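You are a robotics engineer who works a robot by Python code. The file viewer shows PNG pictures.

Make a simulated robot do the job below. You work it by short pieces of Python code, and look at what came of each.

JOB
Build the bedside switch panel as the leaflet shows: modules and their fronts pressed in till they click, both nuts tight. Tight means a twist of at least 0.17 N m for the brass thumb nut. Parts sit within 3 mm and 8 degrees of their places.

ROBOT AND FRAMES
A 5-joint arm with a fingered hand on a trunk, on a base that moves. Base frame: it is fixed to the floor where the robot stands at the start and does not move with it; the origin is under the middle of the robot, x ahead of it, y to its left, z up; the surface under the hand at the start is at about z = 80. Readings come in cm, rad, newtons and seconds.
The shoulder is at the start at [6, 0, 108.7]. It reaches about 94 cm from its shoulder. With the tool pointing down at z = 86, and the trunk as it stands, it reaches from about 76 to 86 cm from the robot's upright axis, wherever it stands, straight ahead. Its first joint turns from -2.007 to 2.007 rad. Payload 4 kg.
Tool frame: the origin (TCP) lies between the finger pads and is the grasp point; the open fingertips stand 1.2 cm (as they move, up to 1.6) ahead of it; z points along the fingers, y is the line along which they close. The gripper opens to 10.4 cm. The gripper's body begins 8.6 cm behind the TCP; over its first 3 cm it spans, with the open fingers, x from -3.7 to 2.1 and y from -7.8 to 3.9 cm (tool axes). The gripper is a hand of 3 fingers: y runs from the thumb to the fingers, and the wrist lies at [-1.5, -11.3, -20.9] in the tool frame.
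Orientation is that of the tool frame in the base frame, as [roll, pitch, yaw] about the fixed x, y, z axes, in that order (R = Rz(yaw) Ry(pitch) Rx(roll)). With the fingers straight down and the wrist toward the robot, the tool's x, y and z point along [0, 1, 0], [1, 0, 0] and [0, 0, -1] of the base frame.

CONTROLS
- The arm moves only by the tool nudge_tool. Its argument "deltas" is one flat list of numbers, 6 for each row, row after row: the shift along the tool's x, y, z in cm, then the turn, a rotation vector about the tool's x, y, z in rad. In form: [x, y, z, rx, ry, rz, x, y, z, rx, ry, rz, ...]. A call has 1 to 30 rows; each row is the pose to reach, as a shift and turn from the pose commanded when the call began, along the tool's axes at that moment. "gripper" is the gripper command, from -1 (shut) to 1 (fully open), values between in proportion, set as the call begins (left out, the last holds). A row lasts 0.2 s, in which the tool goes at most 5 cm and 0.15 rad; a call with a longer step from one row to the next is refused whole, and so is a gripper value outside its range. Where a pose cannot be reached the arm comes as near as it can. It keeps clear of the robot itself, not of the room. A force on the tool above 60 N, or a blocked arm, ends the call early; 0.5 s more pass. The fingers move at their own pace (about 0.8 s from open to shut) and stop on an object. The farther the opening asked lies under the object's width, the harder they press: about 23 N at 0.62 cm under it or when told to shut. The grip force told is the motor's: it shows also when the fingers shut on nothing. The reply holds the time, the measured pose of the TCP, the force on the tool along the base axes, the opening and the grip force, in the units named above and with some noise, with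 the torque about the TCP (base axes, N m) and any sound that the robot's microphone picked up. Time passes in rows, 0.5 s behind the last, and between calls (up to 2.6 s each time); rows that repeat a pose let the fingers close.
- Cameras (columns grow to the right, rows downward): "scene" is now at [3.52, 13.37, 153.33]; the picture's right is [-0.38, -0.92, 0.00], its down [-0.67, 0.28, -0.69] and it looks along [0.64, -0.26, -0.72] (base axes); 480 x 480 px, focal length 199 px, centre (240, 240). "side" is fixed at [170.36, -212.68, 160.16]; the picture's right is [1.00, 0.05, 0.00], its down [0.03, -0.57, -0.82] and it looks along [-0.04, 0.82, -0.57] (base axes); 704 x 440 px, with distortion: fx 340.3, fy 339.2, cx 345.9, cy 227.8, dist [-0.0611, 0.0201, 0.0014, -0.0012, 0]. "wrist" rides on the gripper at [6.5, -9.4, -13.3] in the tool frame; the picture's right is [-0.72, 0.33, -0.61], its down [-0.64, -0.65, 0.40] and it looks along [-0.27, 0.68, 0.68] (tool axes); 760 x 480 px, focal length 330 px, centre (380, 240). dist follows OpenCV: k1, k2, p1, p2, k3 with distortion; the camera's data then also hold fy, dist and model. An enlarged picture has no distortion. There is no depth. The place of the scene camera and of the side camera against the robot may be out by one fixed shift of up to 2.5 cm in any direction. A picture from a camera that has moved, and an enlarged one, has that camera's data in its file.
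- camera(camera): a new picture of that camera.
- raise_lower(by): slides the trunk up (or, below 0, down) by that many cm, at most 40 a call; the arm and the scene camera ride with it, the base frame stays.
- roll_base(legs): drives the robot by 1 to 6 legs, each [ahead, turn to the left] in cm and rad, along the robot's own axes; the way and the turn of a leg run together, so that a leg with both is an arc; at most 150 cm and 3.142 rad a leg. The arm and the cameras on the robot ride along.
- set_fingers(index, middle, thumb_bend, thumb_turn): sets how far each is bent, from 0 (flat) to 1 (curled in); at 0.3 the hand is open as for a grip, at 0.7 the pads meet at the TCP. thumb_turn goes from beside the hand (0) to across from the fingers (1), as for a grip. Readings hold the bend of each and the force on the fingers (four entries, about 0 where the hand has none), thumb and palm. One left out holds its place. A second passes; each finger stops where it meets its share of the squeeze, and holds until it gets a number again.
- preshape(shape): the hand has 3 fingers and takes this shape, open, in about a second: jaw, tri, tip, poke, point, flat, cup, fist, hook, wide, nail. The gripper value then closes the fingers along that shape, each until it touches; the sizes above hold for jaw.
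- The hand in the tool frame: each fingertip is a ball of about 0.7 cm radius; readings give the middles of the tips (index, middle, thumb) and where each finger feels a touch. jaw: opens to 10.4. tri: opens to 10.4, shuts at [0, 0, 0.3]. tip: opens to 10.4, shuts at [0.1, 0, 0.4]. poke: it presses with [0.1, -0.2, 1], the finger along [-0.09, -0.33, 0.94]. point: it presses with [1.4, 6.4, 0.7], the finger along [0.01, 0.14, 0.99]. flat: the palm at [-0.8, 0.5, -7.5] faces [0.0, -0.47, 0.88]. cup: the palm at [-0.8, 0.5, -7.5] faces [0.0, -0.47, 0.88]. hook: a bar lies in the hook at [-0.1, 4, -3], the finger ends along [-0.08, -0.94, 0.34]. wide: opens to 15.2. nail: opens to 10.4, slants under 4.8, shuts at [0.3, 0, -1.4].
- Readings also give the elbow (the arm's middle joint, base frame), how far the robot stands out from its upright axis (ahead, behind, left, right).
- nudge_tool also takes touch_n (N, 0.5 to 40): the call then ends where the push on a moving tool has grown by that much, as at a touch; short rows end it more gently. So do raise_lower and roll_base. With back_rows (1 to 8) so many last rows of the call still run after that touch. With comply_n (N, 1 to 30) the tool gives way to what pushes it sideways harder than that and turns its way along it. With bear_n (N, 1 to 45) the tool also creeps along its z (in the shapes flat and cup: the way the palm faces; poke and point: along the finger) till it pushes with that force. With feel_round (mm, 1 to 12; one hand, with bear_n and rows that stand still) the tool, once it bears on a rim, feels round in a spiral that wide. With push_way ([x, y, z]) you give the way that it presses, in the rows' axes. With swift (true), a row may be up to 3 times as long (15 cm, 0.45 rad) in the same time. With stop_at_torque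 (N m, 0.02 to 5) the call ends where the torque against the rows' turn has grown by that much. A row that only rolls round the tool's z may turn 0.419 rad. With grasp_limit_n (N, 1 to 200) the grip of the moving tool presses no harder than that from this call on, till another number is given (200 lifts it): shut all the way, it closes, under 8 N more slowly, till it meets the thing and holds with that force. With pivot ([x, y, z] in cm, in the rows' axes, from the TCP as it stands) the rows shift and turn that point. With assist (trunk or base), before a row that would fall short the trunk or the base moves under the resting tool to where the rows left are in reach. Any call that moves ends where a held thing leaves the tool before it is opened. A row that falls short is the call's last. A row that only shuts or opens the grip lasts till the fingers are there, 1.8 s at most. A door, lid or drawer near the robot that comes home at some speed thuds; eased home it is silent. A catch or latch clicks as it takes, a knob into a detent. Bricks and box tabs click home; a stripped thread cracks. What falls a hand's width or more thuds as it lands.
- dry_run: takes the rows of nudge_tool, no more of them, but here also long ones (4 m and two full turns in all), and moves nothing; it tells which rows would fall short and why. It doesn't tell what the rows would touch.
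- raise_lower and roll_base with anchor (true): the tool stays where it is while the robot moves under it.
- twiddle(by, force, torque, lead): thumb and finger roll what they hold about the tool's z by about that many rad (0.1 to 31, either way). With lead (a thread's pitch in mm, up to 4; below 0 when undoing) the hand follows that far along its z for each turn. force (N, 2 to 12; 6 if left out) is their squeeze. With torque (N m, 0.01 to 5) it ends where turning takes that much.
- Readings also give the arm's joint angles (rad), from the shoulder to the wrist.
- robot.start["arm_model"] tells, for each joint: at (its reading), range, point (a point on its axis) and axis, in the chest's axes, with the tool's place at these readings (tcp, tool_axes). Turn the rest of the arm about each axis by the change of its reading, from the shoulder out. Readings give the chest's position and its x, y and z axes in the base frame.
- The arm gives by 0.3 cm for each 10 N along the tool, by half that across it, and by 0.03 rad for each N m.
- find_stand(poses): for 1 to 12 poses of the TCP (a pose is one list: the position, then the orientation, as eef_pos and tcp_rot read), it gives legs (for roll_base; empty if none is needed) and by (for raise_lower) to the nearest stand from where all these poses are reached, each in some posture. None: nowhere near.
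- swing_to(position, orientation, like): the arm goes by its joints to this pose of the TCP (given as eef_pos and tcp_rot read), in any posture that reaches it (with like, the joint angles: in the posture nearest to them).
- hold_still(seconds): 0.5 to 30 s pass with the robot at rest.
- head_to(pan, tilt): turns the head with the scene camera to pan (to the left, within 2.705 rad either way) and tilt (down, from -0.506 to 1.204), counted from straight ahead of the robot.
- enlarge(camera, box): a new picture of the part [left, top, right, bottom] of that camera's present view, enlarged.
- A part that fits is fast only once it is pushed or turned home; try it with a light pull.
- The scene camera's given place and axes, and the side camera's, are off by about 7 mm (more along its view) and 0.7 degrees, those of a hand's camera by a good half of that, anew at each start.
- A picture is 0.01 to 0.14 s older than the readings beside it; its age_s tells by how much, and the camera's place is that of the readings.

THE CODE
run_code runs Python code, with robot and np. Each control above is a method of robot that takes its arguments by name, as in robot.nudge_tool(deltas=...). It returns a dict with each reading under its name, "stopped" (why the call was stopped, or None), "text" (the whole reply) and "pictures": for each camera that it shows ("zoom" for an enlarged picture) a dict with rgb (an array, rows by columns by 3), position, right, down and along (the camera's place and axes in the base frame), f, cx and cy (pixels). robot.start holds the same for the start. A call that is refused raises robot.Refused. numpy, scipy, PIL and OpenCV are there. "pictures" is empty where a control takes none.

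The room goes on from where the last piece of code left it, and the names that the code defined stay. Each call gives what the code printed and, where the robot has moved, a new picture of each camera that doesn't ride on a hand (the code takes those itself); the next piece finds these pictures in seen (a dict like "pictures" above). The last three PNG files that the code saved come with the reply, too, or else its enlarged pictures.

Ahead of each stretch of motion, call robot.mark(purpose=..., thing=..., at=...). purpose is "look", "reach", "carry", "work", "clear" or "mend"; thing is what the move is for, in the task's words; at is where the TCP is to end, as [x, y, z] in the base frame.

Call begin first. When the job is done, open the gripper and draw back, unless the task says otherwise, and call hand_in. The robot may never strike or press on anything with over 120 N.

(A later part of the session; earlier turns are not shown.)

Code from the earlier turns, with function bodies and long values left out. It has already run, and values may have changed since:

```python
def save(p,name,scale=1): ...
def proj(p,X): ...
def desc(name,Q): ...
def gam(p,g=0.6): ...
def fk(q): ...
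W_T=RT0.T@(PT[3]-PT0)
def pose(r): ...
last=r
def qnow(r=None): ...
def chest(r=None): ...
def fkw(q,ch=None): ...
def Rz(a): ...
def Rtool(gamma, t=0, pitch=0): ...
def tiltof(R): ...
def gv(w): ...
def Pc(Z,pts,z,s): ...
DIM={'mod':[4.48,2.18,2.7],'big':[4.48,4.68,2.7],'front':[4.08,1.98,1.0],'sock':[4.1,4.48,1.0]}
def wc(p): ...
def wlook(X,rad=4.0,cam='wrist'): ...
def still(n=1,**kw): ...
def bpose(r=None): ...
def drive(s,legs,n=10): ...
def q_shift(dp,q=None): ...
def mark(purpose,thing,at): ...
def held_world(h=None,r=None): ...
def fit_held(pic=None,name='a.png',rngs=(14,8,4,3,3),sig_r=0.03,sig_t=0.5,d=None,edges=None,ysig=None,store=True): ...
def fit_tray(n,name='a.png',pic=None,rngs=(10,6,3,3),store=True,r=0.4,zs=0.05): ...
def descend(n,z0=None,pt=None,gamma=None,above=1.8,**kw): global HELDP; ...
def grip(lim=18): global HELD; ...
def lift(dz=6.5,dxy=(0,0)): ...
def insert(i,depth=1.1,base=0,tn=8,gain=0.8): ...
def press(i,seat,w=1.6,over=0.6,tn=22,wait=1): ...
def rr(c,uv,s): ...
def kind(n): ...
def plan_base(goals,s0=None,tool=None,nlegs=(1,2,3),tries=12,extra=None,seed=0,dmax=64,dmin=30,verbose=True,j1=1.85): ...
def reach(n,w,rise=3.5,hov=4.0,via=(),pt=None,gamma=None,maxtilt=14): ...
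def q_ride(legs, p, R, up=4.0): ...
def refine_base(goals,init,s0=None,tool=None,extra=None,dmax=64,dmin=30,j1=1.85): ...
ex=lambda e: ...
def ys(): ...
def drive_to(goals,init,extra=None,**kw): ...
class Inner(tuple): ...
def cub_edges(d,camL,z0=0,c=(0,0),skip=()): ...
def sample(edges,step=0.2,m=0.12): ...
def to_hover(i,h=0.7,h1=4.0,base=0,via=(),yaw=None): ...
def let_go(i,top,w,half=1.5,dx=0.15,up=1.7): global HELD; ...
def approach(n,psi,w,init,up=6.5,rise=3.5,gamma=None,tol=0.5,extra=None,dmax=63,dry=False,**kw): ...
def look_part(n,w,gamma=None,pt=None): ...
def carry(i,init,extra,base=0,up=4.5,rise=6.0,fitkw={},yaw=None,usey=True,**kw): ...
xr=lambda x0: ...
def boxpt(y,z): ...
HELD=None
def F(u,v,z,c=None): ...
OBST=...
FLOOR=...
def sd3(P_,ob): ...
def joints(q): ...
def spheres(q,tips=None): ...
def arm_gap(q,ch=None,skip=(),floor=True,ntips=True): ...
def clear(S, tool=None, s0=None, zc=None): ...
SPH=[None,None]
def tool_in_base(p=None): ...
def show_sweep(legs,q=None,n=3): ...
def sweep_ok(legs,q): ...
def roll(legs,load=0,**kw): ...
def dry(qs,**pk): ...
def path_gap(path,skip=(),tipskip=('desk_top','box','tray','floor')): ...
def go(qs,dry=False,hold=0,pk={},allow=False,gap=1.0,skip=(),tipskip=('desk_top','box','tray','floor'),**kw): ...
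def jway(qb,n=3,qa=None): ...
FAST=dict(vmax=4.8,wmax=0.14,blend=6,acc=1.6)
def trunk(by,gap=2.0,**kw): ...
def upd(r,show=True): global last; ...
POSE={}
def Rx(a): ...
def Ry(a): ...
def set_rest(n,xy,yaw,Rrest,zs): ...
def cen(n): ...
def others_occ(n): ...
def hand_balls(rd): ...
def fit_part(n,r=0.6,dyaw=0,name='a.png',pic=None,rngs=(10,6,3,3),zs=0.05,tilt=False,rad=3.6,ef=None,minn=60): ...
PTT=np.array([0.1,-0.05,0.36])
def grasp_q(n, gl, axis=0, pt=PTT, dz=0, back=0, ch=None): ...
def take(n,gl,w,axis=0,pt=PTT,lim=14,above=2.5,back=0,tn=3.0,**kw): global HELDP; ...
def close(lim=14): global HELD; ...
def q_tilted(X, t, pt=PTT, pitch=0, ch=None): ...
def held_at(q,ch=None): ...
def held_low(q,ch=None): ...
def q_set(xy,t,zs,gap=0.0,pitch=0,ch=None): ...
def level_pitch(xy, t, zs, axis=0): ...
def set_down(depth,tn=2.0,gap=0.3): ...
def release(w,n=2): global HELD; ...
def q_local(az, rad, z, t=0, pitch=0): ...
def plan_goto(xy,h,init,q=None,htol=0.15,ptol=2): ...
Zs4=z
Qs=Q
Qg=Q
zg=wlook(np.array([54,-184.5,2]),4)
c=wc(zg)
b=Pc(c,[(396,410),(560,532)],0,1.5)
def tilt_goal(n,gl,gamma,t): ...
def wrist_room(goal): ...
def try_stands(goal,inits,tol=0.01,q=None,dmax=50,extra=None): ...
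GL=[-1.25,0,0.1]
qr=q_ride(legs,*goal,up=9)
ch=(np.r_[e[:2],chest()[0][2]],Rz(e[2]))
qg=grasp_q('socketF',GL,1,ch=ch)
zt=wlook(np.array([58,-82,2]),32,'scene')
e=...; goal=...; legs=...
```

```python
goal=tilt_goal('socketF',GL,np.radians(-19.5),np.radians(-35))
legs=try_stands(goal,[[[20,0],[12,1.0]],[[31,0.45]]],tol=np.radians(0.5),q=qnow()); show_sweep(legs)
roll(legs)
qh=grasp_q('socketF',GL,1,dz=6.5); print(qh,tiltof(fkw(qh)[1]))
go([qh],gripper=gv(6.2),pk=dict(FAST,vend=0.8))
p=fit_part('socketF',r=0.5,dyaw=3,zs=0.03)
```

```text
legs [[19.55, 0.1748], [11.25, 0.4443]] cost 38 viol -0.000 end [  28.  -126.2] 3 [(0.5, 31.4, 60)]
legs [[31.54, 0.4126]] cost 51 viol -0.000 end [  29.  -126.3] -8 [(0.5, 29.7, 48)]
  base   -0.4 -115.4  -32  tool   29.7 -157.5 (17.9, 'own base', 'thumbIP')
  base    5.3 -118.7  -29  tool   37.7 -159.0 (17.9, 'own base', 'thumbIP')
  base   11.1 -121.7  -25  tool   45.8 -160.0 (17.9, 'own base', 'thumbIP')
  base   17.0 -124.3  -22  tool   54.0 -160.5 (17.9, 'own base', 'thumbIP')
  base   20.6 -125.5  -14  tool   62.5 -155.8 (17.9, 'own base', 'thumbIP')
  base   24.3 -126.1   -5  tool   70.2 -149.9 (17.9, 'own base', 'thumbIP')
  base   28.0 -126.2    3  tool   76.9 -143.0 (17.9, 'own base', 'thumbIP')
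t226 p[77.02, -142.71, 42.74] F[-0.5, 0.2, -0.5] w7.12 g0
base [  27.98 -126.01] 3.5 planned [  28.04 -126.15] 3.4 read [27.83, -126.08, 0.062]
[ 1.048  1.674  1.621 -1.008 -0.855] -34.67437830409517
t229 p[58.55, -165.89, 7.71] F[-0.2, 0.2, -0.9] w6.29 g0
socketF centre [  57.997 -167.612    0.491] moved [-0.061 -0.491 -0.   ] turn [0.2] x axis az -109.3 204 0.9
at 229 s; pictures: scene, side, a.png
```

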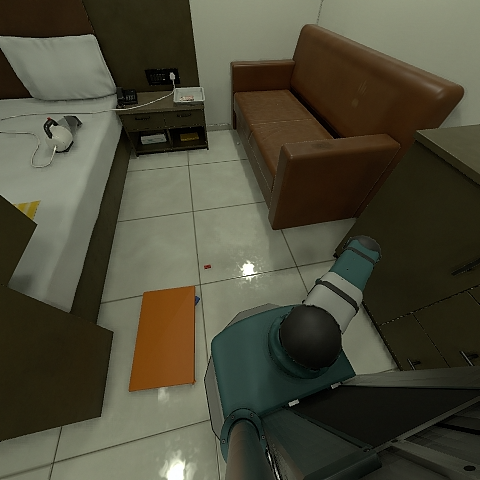

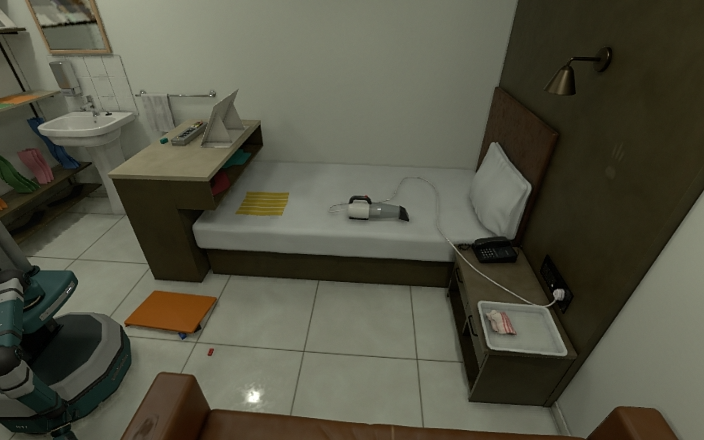

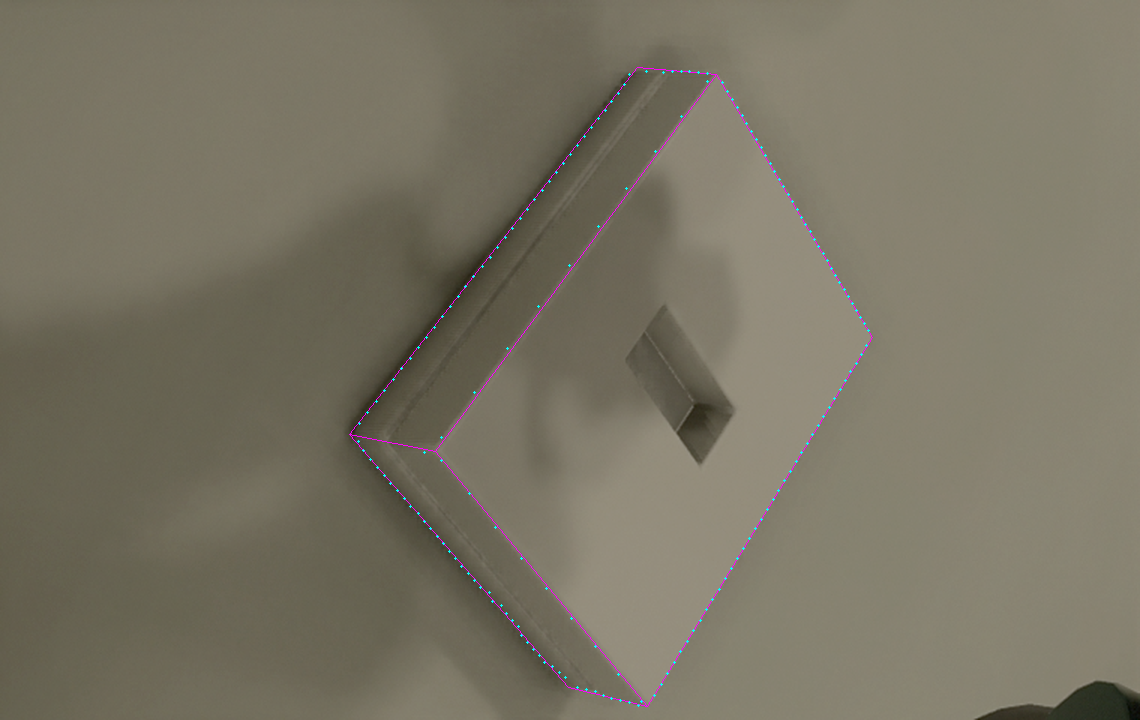

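```python
def take(n,gl,w,axis=0,pt=PTT,above=2.5,back=0,tn=2.5,**kw):
    global HELDP
    qa=grasp_q(n,gl,axis,pt,dz=above,back=back); qm=grasp_q(n,gl,axis,pt,dz=0.7); qb=grasp_q(n,gl,axis,pt); p,R=fkw(qb); print('tilt %.1f'%tiltof(R),arm_gap(qb,ntips=False))
    r=go([qa,qb],gripper=gv(w),pk=dict(vmax=1.0,vend=0.12,acc=0.2,blend=1.0),touch_n=tn,**kw); print('   tips',r['fingertips'],'miss',(pose(r)[0]-p).round(2))
    pz=p+[0,0,max(0,pose(r)[0][2]-p[2]) if r['stopped'] or r.get('touch') else 0]; HELDP=dict(n=n,R=R.T@POSE[n][0],t=R.T@(POSE[n][1]-pz))
    return r
r=take('socketF',[-1.25,0,0.3],6.0,axis=1)
close(14)
print(last['contact_force'])
save(gam(wlook(cen('socketF'),3.5)),'b.png',1.5)
```

```text
tilt -35.4 (1.7, 'own base', 'f3')
t233 p[58.38, -166.33, 1.18] F[0.1, -0.3, 0.1] w6.15 g0 touch: [[0.28, 4.09, 1.27], None, [0.44, -4.19, 1.21]] stopped: stopped in row 12: the force on the tool changed by as much as was asked; the commanded pose now lies on the r
   tips [[-0.02, 3.69, 0.47], [-0.85, -0.38, -4.76], [0.06, -3.81, 0.34]] miss [-0.12 -0.    0.14]
t233 p[58.42, -166.35, 1.2] F[0.3, -0.41, 0.76] w4.40 g0 touch: [[0.2, 3.06, 1.21], None, [0.15, -3.03, 0.86]]
   forces [1.7, 0.0, 0.0, 0.1, 0.5, 0.0] [[0.0, 2.88, 0.41], [-0.85, -0.38, -4.76], [0.04, -3.12, 0.22]]
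[-0.3, 0.4, 0.9]
at 233 s; pictures: scene, side, b.png
```

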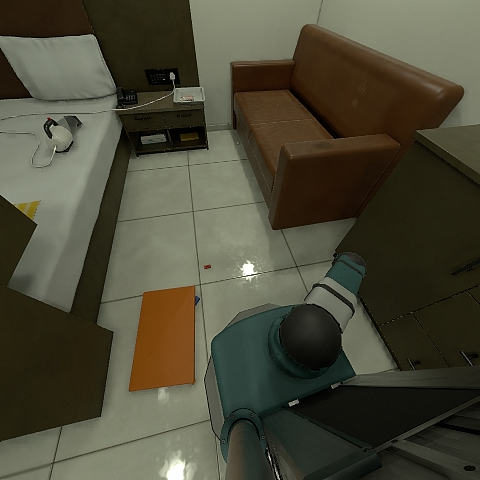

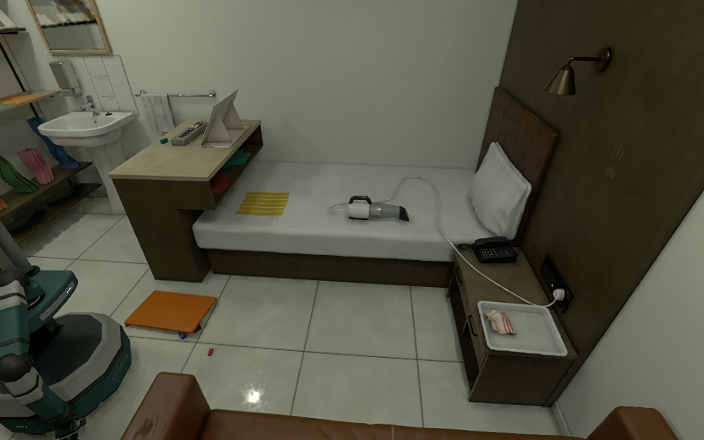

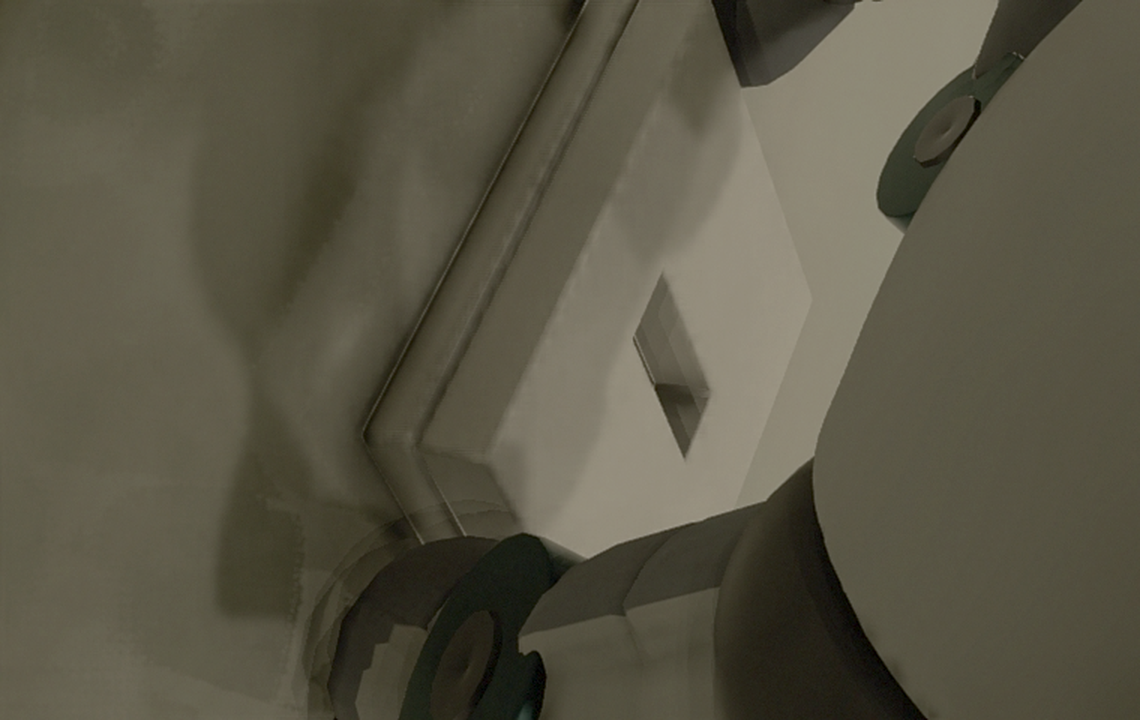

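```python
import inspect
r=still(2,gripper=-1,grasp_limit_n=14)
print(last['text'])
names=[k for k,v in globals().items() if callable(v) and getattr(v,'__module__',None) in (None,'__main__',__name__) and not k.startswith('_')]
print(names)
```

```text
t234 p[58.39, -166.31, 1.19] F[0.11, -0.27, 1.6] w3.97 g6 touch: [[0.08, 2.27, 0.63], None, [-0.02, -2.35, 0.26]]
clock: 234.3
eef_pos: [58.39, -166.31, 1.19]
tcp_rot: [-3.14, 0.616, 1.233]
contact_force: [-0.1, 0.6, 1.9]
mean force: [0.11, -0.27, 1.6]
moment: [-0.01, -0.01, -0.01]
width: 3.97
grasp_force: 6.3
shape: tip
bend: [0.55, 0.96, 0.55, 1.0]
finger forces: [8.3, 0.1, 0.0, 0.0, 7.1, 0.0]
fingertips: [[0.03, 2.61, 0.36], [-0.9, -0.42, -5.21], [0.01, -2.93, 0.3]]
touch: [[0.08, 2.27, 0.63], -, [-0.02, -2.35, 0.26]]
joint angles: [1.056, 1.88, 0.0, 1.353, 0.0, -0.951, -0.867]
elbow: [50.86, -151.75, 54.96]
joints allow a turn about the tool's z of: [0.0, 0.0]
trunk travel left (down, up): [-20.0, 79.0]
robot x, y, heading: [27.83, -126.08, 0.062]
stands out: [33.8, 28.6, 32.6, 44.4]
chest position: [28.04, -125.95, 68.66]
chest axes: [[0.9981, 0.0614, 0.0001], [-0.0614, 0.9981, -0.0001], [-0.0001, 0.0, 1.0]]
head pan, tilt: [-0.298, 0.948]
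stops so far: 2
['save', 'zoom', 'ray', 'onz', 'proj', 'P', 'height', 'desc', 'gam', 'Pz', 'tri', 'ony', 'fk', 'pose', 'overlay', 'upd', 'qnow', 'chest', 'fkw', 'Rz', 'Rtool', 'qguess', 'ik_grasp', 'ik_pose', 'ik_p', 'inlim', 'plan', 'rows', 'go', 'tiltof', 'gv', 'tag', 'snap', 'zoomt', 'tiles', 'stitch', 'Pc', 'kind', 'corners', 'add', 'camadj', 'wristcam', 'unpack', 'res', 'wc', 'wlook', 'cub_local', 'cub_edges', 'hit_cub', 'hand_balls', 'hit_balls', 'prep', 'measure', 'sample', 'fit', 'ov', 'part_edges', 'tray_occ', 'fit_tray', 'still', 'box_edges_f', 'sdpoly', 'bpose', 'drive', 'xf', 'clear', 'shoulder', 'wrap', 'line_err', 'tilt_for', 'pickpose', 'plan_base', 'tool_in_base', 'bay', 'place_pose', 'box3', 'q_shift', 'mark', 'roll', 'held_world', 'touch_y', 'fit_held', 'box_occ', 'fit_box', 'q_part', 'rel', 'q_up', 'press_pose', 'fit_seated', 'coarse', 'grid', 'gpt', 'gam_for', 'reach', 'tips_at', 'clearance', 'descend', 'grip', 'lift', 'to_hover', 'insert', 'let_go', 'press', 'rr', 'show_sweep', 'q_ride', 'refine_base', 'ex', 'ys', 'drive_to', 'Inner', 'sweep_ok', 'approach', 'look_part', 'carry', 'xr', 'boxpt', 'F', 'sd3', 'joints', 'spheres', 'arm_gap', 'dry', 'path_gap', 'jway', 'trunk', 'Rx', 'Ry', 'set_rest', 'cen', 'others_occ', 'fit_part', 'grasp_q', 'take', 'close', 'q_tilted', 'held_at', 'held_low', 'q_set', 'level_pitch', 'set_down', 'release', 'q_local', 'plan_goto', 'tilt_goal', 'wrist_room', 'try_stands']
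at 234 s; pictures: scene, side
```

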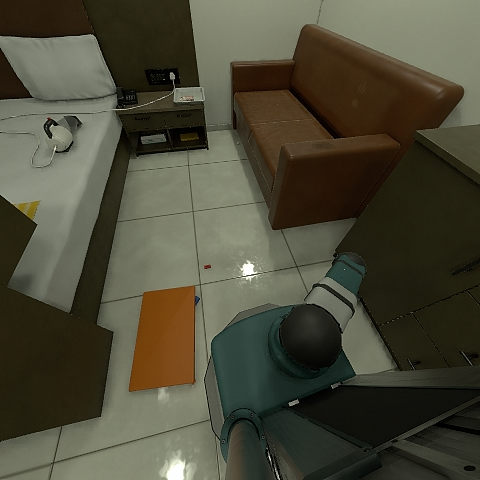

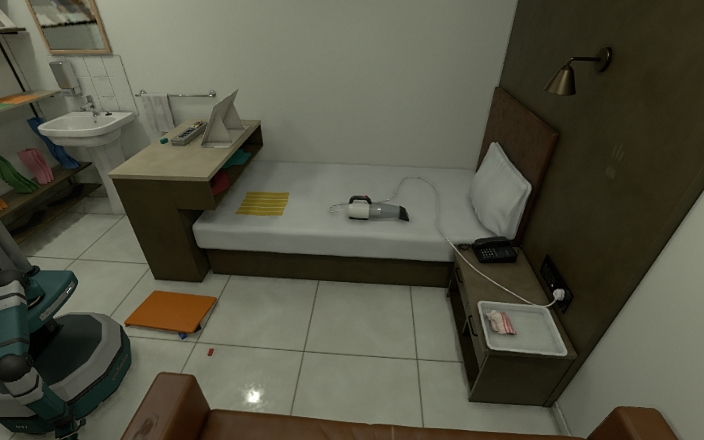

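```python
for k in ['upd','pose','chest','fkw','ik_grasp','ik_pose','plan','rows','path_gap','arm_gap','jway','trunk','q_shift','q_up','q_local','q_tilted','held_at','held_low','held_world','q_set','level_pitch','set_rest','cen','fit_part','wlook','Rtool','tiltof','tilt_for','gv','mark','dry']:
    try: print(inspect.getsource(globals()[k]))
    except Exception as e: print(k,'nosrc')
print(OBST); print(FLOOR); print(DIM); print(HELD); print(FAST)
pic=wlook(pose()[0],5); save(pic['rgb'],'a.png')
```

```text
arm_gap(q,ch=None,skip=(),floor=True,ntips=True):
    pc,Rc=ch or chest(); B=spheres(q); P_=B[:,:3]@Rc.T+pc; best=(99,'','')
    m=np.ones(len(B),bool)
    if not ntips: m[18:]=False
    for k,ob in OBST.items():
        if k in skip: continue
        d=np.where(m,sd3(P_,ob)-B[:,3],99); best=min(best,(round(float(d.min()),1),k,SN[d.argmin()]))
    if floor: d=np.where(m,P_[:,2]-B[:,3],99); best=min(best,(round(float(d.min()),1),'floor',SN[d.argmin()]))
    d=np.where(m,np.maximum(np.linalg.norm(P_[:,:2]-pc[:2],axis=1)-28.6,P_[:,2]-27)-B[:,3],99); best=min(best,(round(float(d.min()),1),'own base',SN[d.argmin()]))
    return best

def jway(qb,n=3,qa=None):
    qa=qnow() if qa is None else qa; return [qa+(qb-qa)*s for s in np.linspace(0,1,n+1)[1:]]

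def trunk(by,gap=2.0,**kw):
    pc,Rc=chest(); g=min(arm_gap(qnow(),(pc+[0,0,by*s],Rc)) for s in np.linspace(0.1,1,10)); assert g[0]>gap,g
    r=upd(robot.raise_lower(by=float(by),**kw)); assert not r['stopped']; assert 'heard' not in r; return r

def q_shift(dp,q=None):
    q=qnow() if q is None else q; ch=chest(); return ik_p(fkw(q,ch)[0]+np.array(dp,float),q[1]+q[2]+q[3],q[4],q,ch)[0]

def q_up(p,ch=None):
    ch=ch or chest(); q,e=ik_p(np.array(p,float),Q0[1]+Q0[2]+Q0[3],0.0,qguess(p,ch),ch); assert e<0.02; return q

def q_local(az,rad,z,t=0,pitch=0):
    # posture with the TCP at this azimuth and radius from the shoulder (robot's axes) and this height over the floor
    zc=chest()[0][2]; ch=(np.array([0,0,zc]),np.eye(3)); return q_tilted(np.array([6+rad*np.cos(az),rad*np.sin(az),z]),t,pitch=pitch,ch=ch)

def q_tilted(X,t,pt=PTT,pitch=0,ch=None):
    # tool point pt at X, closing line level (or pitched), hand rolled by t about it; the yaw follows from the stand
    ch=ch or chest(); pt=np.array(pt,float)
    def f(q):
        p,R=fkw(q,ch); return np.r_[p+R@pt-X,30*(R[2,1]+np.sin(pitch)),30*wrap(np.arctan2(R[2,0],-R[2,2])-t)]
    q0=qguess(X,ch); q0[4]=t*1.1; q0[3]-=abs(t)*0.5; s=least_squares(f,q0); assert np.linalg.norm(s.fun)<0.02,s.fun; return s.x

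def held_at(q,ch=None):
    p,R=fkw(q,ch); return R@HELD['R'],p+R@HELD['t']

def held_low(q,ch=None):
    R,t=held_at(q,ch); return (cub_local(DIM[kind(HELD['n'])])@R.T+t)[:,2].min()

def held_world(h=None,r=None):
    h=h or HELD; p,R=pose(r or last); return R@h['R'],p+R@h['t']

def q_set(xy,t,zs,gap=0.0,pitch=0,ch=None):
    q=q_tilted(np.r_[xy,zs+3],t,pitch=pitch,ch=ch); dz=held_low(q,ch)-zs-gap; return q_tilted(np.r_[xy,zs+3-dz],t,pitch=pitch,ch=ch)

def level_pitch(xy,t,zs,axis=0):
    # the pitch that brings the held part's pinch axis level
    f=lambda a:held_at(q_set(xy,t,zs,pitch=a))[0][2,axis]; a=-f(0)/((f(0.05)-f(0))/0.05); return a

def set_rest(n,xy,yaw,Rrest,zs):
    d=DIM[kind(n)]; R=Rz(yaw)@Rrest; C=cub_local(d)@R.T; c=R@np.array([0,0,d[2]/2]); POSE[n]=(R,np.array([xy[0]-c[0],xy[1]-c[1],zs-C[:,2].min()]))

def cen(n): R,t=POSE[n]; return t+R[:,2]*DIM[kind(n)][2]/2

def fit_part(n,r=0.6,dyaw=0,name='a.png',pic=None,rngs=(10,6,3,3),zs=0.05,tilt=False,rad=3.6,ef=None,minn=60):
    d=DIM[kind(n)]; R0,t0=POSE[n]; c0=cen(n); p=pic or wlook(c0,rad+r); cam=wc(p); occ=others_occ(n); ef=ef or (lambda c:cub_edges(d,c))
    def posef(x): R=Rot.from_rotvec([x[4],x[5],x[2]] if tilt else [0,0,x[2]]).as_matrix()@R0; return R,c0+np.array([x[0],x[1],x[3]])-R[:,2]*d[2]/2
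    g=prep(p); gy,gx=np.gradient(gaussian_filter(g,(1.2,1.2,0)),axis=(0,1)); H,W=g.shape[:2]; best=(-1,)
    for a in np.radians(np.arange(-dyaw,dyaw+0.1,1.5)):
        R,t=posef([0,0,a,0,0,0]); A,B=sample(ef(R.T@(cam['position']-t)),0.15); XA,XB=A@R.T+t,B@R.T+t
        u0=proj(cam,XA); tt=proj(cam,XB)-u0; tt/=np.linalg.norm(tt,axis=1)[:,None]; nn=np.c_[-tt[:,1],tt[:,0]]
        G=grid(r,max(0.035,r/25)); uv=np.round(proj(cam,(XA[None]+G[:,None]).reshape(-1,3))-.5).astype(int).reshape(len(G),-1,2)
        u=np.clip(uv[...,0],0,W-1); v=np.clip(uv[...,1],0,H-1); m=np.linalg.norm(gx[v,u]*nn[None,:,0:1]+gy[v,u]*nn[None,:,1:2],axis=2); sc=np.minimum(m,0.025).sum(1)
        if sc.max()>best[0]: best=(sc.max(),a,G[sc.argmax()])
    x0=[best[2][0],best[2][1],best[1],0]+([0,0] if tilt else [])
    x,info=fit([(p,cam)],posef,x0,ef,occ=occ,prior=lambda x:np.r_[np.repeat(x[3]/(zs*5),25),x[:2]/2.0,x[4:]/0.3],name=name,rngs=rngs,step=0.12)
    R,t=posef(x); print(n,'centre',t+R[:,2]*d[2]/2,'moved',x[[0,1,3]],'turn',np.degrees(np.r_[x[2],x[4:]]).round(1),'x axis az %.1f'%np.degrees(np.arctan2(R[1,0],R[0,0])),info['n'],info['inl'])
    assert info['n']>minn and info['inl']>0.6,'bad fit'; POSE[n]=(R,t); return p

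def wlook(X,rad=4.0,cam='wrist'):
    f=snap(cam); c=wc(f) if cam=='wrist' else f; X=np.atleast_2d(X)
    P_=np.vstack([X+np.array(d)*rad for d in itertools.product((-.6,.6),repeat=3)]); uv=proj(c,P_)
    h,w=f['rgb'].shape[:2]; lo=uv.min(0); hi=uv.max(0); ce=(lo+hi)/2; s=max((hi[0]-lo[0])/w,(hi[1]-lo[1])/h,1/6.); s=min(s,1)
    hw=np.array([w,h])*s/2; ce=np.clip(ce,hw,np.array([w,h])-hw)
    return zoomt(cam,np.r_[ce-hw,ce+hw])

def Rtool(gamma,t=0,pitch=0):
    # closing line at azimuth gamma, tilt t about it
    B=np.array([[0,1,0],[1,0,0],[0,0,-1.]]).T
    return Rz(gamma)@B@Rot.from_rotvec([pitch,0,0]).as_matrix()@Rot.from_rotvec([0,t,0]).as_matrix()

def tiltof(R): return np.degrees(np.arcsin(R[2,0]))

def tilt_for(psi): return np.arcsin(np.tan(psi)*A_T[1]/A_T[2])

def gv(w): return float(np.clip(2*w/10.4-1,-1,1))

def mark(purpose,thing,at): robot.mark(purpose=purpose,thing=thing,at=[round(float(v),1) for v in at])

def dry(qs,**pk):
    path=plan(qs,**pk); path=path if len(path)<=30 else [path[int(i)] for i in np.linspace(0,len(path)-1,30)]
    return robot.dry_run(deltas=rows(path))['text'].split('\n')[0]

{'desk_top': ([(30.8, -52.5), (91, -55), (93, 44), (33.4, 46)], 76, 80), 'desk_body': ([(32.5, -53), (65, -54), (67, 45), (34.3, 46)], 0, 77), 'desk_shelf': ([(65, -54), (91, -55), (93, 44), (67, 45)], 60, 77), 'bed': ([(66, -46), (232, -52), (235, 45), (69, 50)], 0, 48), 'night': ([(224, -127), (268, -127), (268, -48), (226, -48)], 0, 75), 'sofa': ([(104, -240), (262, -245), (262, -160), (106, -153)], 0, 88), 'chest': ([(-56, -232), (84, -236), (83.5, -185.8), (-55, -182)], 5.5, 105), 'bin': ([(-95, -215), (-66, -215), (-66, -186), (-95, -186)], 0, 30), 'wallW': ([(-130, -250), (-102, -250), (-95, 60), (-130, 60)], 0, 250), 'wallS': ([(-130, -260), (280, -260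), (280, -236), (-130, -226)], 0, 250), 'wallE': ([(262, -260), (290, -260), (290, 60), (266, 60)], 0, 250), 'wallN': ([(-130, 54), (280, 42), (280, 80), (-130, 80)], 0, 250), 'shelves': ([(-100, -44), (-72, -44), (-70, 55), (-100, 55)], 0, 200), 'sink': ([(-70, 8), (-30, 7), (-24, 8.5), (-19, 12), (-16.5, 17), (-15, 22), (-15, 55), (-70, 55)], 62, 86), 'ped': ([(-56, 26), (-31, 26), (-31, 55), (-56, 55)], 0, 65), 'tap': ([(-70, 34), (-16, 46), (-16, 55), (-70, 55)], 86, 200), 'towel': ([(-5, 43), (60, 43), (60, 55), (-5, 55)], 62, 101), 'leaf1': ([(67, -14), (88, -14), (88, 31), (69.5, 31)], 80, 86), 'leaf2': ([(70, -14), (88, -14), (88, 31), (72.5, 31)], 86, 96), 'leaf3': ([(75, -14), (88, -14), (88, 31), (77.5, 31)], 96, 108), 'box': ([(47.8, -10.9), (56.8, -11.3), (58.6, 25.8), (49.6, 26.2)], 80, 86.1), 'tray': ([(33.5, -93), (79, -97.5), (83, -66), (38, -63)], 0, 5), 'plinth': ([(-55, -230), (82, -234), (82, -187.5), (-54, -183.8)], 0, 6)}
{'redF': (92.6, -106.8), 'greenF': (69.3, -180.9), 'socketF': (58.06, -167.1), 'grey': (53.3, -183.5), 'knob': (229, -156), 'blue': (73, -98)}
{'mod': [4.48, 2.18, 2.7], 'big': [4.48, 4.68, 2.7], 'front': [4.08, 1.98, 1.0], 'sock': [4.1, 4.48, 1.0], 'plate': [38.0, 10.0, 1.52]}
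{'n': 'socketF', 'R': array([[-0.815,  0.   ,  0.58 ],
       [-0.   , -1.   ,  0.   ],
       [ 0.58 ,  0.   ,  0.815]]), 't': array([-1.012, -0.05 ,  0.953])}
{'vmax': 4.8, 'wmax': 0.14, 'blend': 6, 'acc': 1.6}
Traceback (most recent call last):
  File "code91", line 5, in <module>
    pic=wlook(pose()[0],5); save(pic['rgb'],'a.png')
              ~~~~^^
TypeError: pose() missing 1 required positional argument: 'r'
at 234 s; pictures: none, as the robot has not moved
```

```python
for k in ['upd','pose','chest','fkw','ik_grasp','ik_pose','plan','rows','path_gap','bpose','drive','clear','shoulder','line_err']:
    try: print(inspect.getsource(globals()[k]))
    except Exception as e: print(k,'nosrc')
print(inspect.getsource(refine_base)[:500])
pic=wlook(pose(last)[0],5); save(pic,'a.png')
```

```text
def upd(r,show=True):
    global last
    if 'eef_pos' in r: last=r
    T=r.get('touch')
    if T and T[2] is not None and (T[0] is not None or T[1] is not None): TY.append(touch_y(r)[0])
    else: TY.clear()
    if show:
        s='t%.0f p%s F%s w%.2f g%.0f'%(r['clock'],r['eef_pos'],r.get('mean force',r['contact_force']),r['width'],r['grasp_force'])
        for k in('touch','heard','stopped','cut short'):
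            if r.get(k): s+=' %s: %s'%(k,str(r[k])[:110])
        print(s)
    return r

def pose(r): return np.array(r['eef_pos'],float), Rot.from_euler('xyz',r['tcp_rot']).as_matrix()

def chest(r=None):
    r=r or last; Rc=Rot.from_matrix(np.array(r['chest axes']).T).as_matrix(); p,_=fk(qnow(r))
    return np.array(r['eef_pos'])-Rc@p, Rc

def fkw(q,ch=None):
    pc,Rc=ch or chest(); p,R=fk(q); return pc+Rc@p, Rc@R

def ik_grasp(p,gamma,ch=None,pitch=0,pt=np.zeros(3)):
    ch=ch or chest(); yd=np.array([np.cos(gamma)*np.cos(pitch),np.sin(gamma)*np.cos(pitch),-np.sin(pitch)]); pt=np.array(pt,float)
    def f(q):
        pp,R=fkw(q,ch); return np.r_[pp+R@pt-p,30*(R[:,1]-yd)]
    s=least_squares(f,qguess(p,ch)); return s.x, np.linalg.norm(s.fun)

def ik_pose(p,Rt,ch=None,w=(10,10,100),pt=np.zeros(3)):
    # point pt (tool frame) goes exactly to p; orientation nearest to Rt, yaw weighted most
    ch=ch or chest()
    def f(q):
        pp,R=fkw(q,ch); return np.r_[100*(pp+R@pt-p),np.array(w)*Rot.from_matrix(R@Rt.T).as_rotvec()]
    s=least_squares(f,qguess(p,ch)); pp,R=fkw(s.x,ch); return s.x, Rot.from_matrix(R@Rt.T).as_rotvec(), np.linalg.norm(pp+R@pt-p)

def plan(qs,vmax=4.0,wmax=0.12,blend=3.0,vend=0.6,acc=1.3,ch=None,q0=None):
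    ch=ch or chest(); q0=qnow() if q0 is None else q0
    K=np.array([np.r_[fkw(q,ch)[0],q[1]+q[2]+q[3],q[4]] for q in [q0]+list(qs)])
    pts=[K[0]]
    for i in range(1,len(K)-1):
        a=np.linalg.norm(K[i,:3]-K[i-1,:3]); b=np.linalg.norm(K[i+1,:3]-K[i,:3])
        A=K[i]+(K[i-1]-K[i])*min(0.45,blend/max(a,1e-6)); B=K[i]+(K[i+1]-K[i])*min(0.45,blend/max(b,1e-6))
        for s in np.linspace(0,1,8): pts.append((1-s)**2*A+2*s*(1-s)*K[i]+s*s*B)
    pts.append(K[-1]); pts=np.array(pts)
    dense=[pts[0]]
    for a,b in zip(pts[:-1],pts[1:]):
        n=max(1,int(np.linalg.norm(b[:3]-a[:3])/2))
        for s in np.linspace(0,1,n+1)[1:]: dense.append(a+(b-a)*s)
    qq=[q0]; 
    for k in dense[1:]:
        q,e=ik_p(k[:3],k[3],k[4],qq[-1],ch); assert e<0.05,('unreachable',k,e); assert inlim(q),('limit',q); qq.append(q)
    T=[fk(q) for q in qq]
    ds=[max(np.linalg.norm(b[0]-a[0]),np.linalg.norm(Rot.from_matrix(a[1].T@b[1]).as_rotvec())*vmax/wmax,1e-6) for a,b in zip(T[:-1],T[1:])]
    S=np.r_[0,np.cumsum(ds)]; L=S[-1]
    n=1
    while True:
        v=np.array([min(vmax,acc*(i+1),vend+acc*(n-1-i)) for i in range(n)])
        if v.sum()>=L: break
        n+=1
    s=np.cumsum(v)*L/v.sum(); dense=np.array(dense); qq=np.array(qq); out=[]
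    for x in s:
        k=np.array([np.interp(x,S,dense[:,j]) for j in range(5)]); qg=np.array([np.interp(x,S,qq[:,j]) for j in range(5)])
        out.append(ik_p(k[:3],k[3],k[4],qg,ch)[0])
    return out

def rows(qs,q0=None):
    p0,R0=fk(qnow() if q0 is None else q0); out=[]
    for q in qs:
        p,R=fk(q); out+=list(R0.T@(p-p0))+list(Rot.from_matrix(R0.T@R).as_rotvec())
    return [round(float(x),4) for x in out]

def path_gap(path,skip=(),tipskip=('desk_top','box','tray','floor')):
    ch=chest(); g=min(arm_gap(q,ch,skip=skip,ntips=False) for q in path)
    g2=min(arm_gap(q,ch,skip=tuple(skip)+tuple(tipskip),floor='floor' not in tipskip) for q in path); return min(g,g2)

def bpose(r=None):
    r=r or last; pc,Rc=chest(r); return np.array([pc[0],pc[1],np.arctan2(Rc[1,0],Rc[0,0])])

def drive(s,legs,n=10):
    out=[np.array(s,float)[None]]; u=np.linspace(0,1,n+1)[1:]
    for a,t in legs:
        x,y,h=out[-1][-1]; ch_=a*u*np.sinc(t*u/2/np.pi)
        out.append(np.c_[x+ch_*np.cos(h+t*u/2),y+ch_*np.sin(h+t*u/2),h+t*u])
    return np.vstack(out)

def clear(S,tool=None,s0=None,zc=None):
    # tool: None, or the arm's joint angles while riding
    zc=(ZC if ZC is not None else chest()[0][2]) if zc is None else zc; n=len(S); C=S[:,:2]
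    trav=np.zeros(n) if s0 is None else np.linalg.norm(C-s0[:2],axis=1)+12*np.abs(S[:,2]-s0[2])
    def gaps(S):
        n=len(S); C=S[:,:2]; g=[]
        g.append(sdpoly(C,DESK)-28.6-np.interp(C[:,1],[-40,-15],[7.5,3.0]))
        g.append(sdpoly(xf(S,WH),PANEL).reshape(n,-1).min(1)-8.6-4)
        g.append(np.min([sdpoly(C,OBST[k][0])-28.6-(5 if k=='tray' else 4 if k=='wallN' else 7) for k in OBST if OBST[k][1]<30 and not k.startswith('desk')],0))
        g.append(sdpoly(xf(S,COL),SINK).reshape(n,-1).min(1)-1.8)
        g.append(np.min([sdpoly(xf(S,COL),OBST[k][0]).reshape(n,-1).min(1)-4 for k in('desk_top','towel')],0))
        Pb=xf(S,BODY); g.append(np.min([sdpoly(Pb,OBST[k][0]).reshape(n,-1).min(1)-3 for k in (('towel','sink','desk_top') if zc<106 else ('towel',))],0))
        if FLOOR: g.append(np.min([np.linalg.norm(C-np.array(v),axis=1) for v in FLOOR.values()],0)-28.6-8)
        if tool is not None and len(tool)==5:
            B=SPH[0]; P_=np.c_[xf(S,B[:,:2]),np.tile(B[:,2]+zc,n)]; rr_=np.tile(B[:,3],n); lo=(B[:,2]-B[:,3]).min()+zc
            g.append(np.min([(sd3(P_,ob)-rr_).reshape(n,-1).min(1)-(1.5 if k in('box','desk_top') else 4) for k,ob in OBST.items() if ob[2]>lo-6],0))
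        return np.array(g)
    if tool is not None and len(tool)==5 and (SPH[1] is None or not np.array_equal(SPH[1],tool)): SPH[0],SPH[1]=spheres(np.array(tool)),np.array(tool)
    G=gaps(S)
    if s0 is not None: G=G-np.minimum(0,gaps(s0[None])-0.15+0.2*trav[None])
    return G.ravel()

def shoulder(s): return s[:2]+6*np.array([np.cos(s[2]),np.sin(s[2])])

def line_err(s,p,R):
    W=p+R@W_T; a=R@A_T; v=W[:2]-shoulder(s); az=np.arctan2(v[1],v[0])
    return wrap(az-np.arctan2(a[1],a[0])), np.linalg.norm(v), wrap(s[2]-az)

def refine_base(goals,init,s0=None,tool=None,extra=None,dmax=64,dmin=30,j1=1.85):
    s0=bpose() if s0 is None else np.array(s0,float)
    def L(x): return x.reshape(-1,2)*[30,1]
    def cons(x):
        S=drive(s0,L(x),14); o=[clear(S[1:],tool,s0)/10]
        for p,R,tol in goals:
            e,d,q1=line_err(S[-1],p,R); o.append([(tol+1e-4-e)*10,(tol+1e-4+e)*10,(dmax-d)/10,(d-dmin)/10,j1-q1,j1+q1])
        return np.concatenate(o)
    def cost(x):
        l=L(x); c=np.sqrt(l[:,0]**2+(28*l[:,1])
at 234 s; pictures: a.png
```

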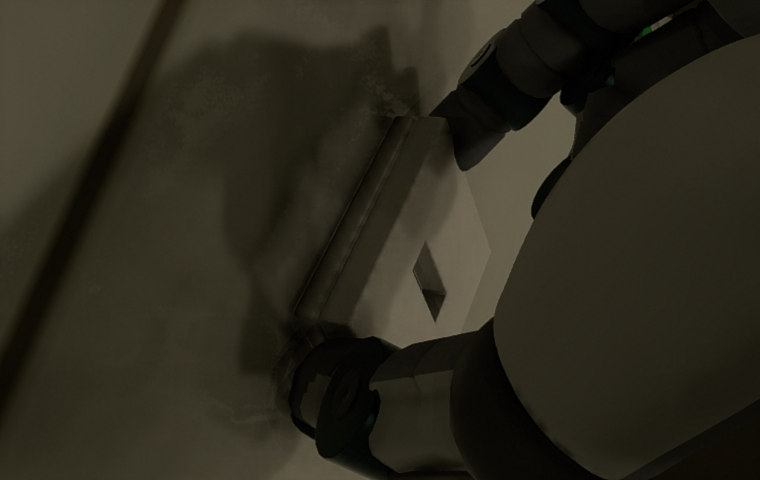

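```python
p=pose(last)[0]
mark('mend','socket face',p+[0,0,8])
r=go([q_shift([0,0,8])],gap=0.0,pk=dict(vmax=2.0,acc=0.5))
print(r['finger forces'],r['fingertips'])
pic,Rh,th=fit_held(ysig=ys(),sig_r=0.1,store=False)
print(Rh.round(2),th.round(2))
```

```text
t236 p[58.4, -166.3, 9.18] F[-0.2, -0.2, -0.2] w3.94 g6 touch: [[-0.02, 2.21, 0.38], None, [0.01, -2.27, 0.33]]
[5.5, 0.0, 0.1, 0.1, 5.5, 0.0] [[0.03, 2.61, 0.36], [-0.87, -0.29, -5.85], [0.01, -2.93, 0.3]]
held: grip pt [-0.614 -0.047  1.266] change [ 0.109  0.003 -0.095] [-0.118  2.02  -0.978] 111 0.99
[[-0.79 -0.02  0.61]
 [ 0.01 -1.   -0.01]
 [ 0.61  0.    0.79]] [-0.92 -0.04  0.87]
at 236 s; pictures: scene, side, a.png
```

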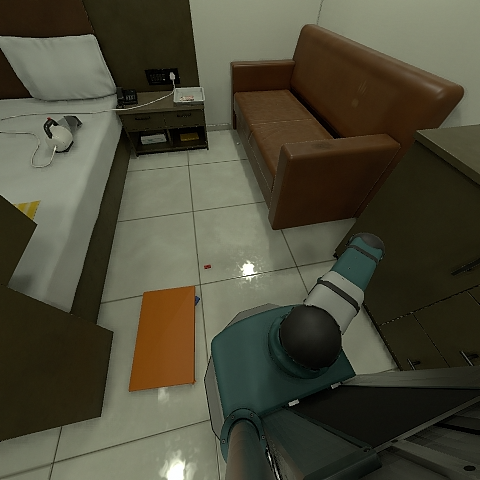

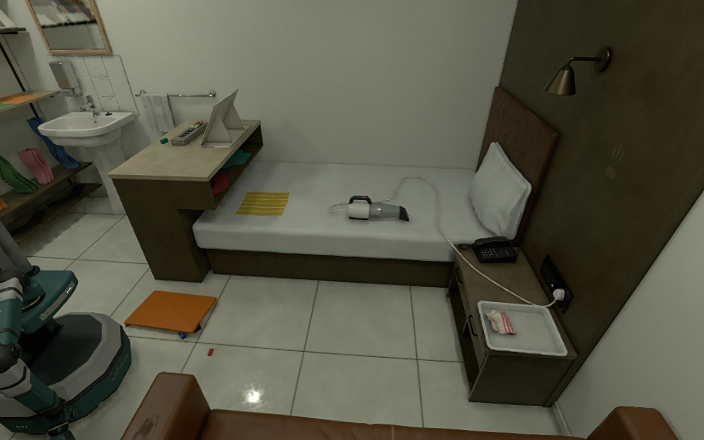

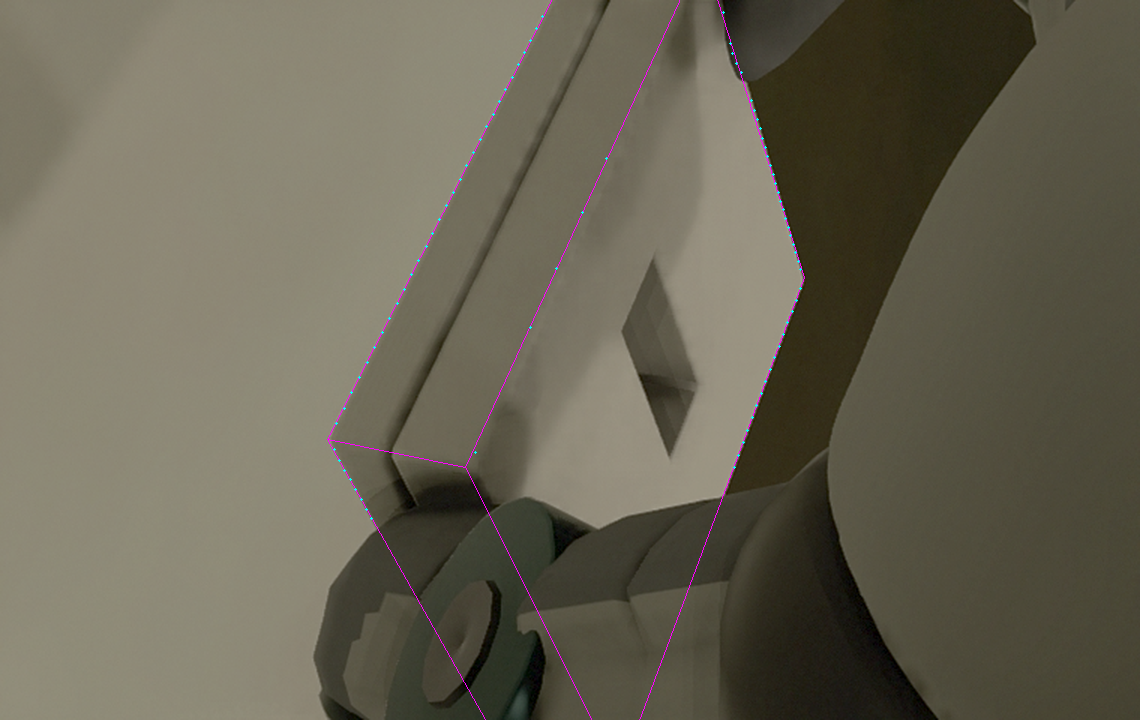

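```python
HELD['R'],HELD['t']=Rh,th
POSE.pop('socketF',None); FLOOR.pop('socketF',None)
D=np.radians
q1=q_local(D(-42),56,28,t=D(5)); q2=q_local(D(-18),68,52,t=D(85))
for q in (qnow(),q1,q2): print(q.round(2),fkw(q)[0].round(1),arm_gap(q))
go([q1,q2],dry=True,pk=FAST)
pc,Rc=chest(); p,R=fkw(q2,(pc+[0,0,38],Rc)); print(p,R@HELD['R'][:,2],proj(seen['side'],p), arm_gap(q2,(pc+[0,0,38],Rc)))
print(robot.start['arm_model'])
```

```text
[ 1.05  1.64  1.66 -1.02 -0.87] [  58.4 -166.3    9.2] (1.9, 'own base', 'wrist')
[ 0.77  1.05  1.82 -0.38  0.14] [  77.8 -160.7   28.3] (17.5, 'own base', 'wrist')
[ 0.37  0.96  1.88 -1.2   1.52] [  99.5 -142.9   51.9] (8.6, 'sofa', 'index')
20 (2.5, 'own base', 'wrist') every row is in reach
[  99.49  -142.923   89.926] [0.793 0.288 0.537] [[117.463 281.219]] (8.8, 'sofa', 'index')
{'at': [-0.0007, 0.15027, 0.0, 2.08183, 0.0, 0.26372, 0.00052], 'range': [[-1.95477, 1.95477], [-0.31416, 2.70526], [0.0, 0.0], [0.03491, 2.56563], [0.0, 0.0], [-2.00713, 2.00713], [-3.00197, 3.00197]], 'point': [[6.0, -0.01, -9.99], [6.0, -0.01, 0.01], [7.52, -0.01, 10.07], [14.77, 0.0, 33.0], [26.03, 0.0, 28.98], [45.06, 0.02, 14.17], [49.27, 0.02, 8.58]], 'axis': [[0.0, 0.0001, -1.0], [-0.0007, 1.0, 0.0001], [0.0, 0.0, 0.0], [-0.0007, 1.0, 0.0001], [0.0, 0.0, 0.0], [-0.0007, 1.0, 0.0001], [0.6018, 0.0005, -0.7986]], 'slides': [False, False, False, False, False, False, False], 'tcp': [56.4, 1.54, -6.75], 'tool_axes': [[-0.0002, 1.0, 0.0004], [1.0, 0.0002, 0.0], [0.0, 0.0004, -1.0]]}
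at 236 s; pictures: scene, side
```

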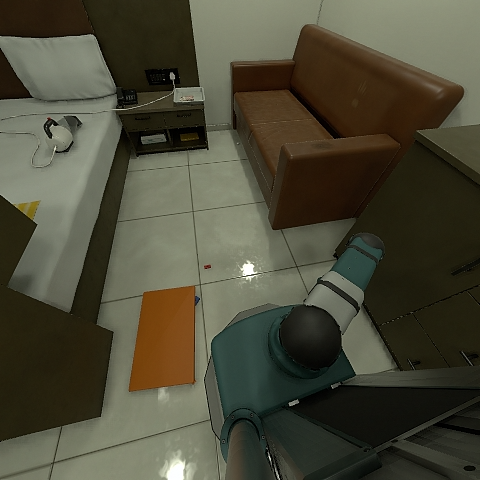

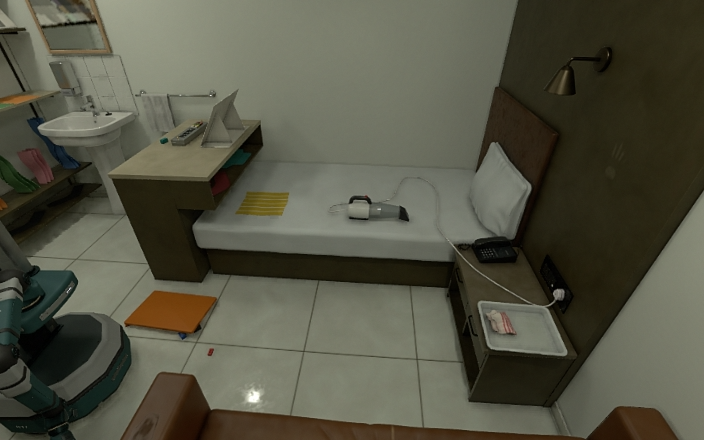

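```python
q2=q_local(D(-14),68,56,t=D(85))
mark('mend','socket face',[58,-45,84])
r=go([q1,q2],pk=FAST); print(r['finger forces'])
r=trunk(36)
Rw,tw=held_world(); print(Rw.round(2),tw)
p=wlook(tw,6,'side'); save(gam(p,0.7),'a.png',1.5)
pic,Rh,th=fit_held(ysig=ys(),sig_r=0.1,name='b.png')
```

```text
t241 p[100.62, -138.0, 55.81] F[-0.3, -0.7, 0.5] w3.89 g6 touch: [[0.05, 2.16, 0.39], None, [-0.01, -2.29, 0.25]]
[5.8, 0.1, 0.0, 0.1, 5.8, 0.0]
t245 p[100.6, -137.97, 91.89] F[0.2, 0.1, -0.7] w3.95 g7 touch: [[0.02, 2.22, 0.4], None, [0.11, -2.25, 0.28]]
[[ 0.5  -0.4   0.77]
 [ 0.2   0.92  0.35]
 [-0.84 -0.02  0.54]] [ 101.303 -137.617   90.9  ]
held: grip pt [-0.63  -0.067  1.197] change [-0.016 -0.02  -0.068] [ 0.484 -2.481  0.302] 119 0.97
at 245 s; pictures: scene, side, a.png, b.png
```

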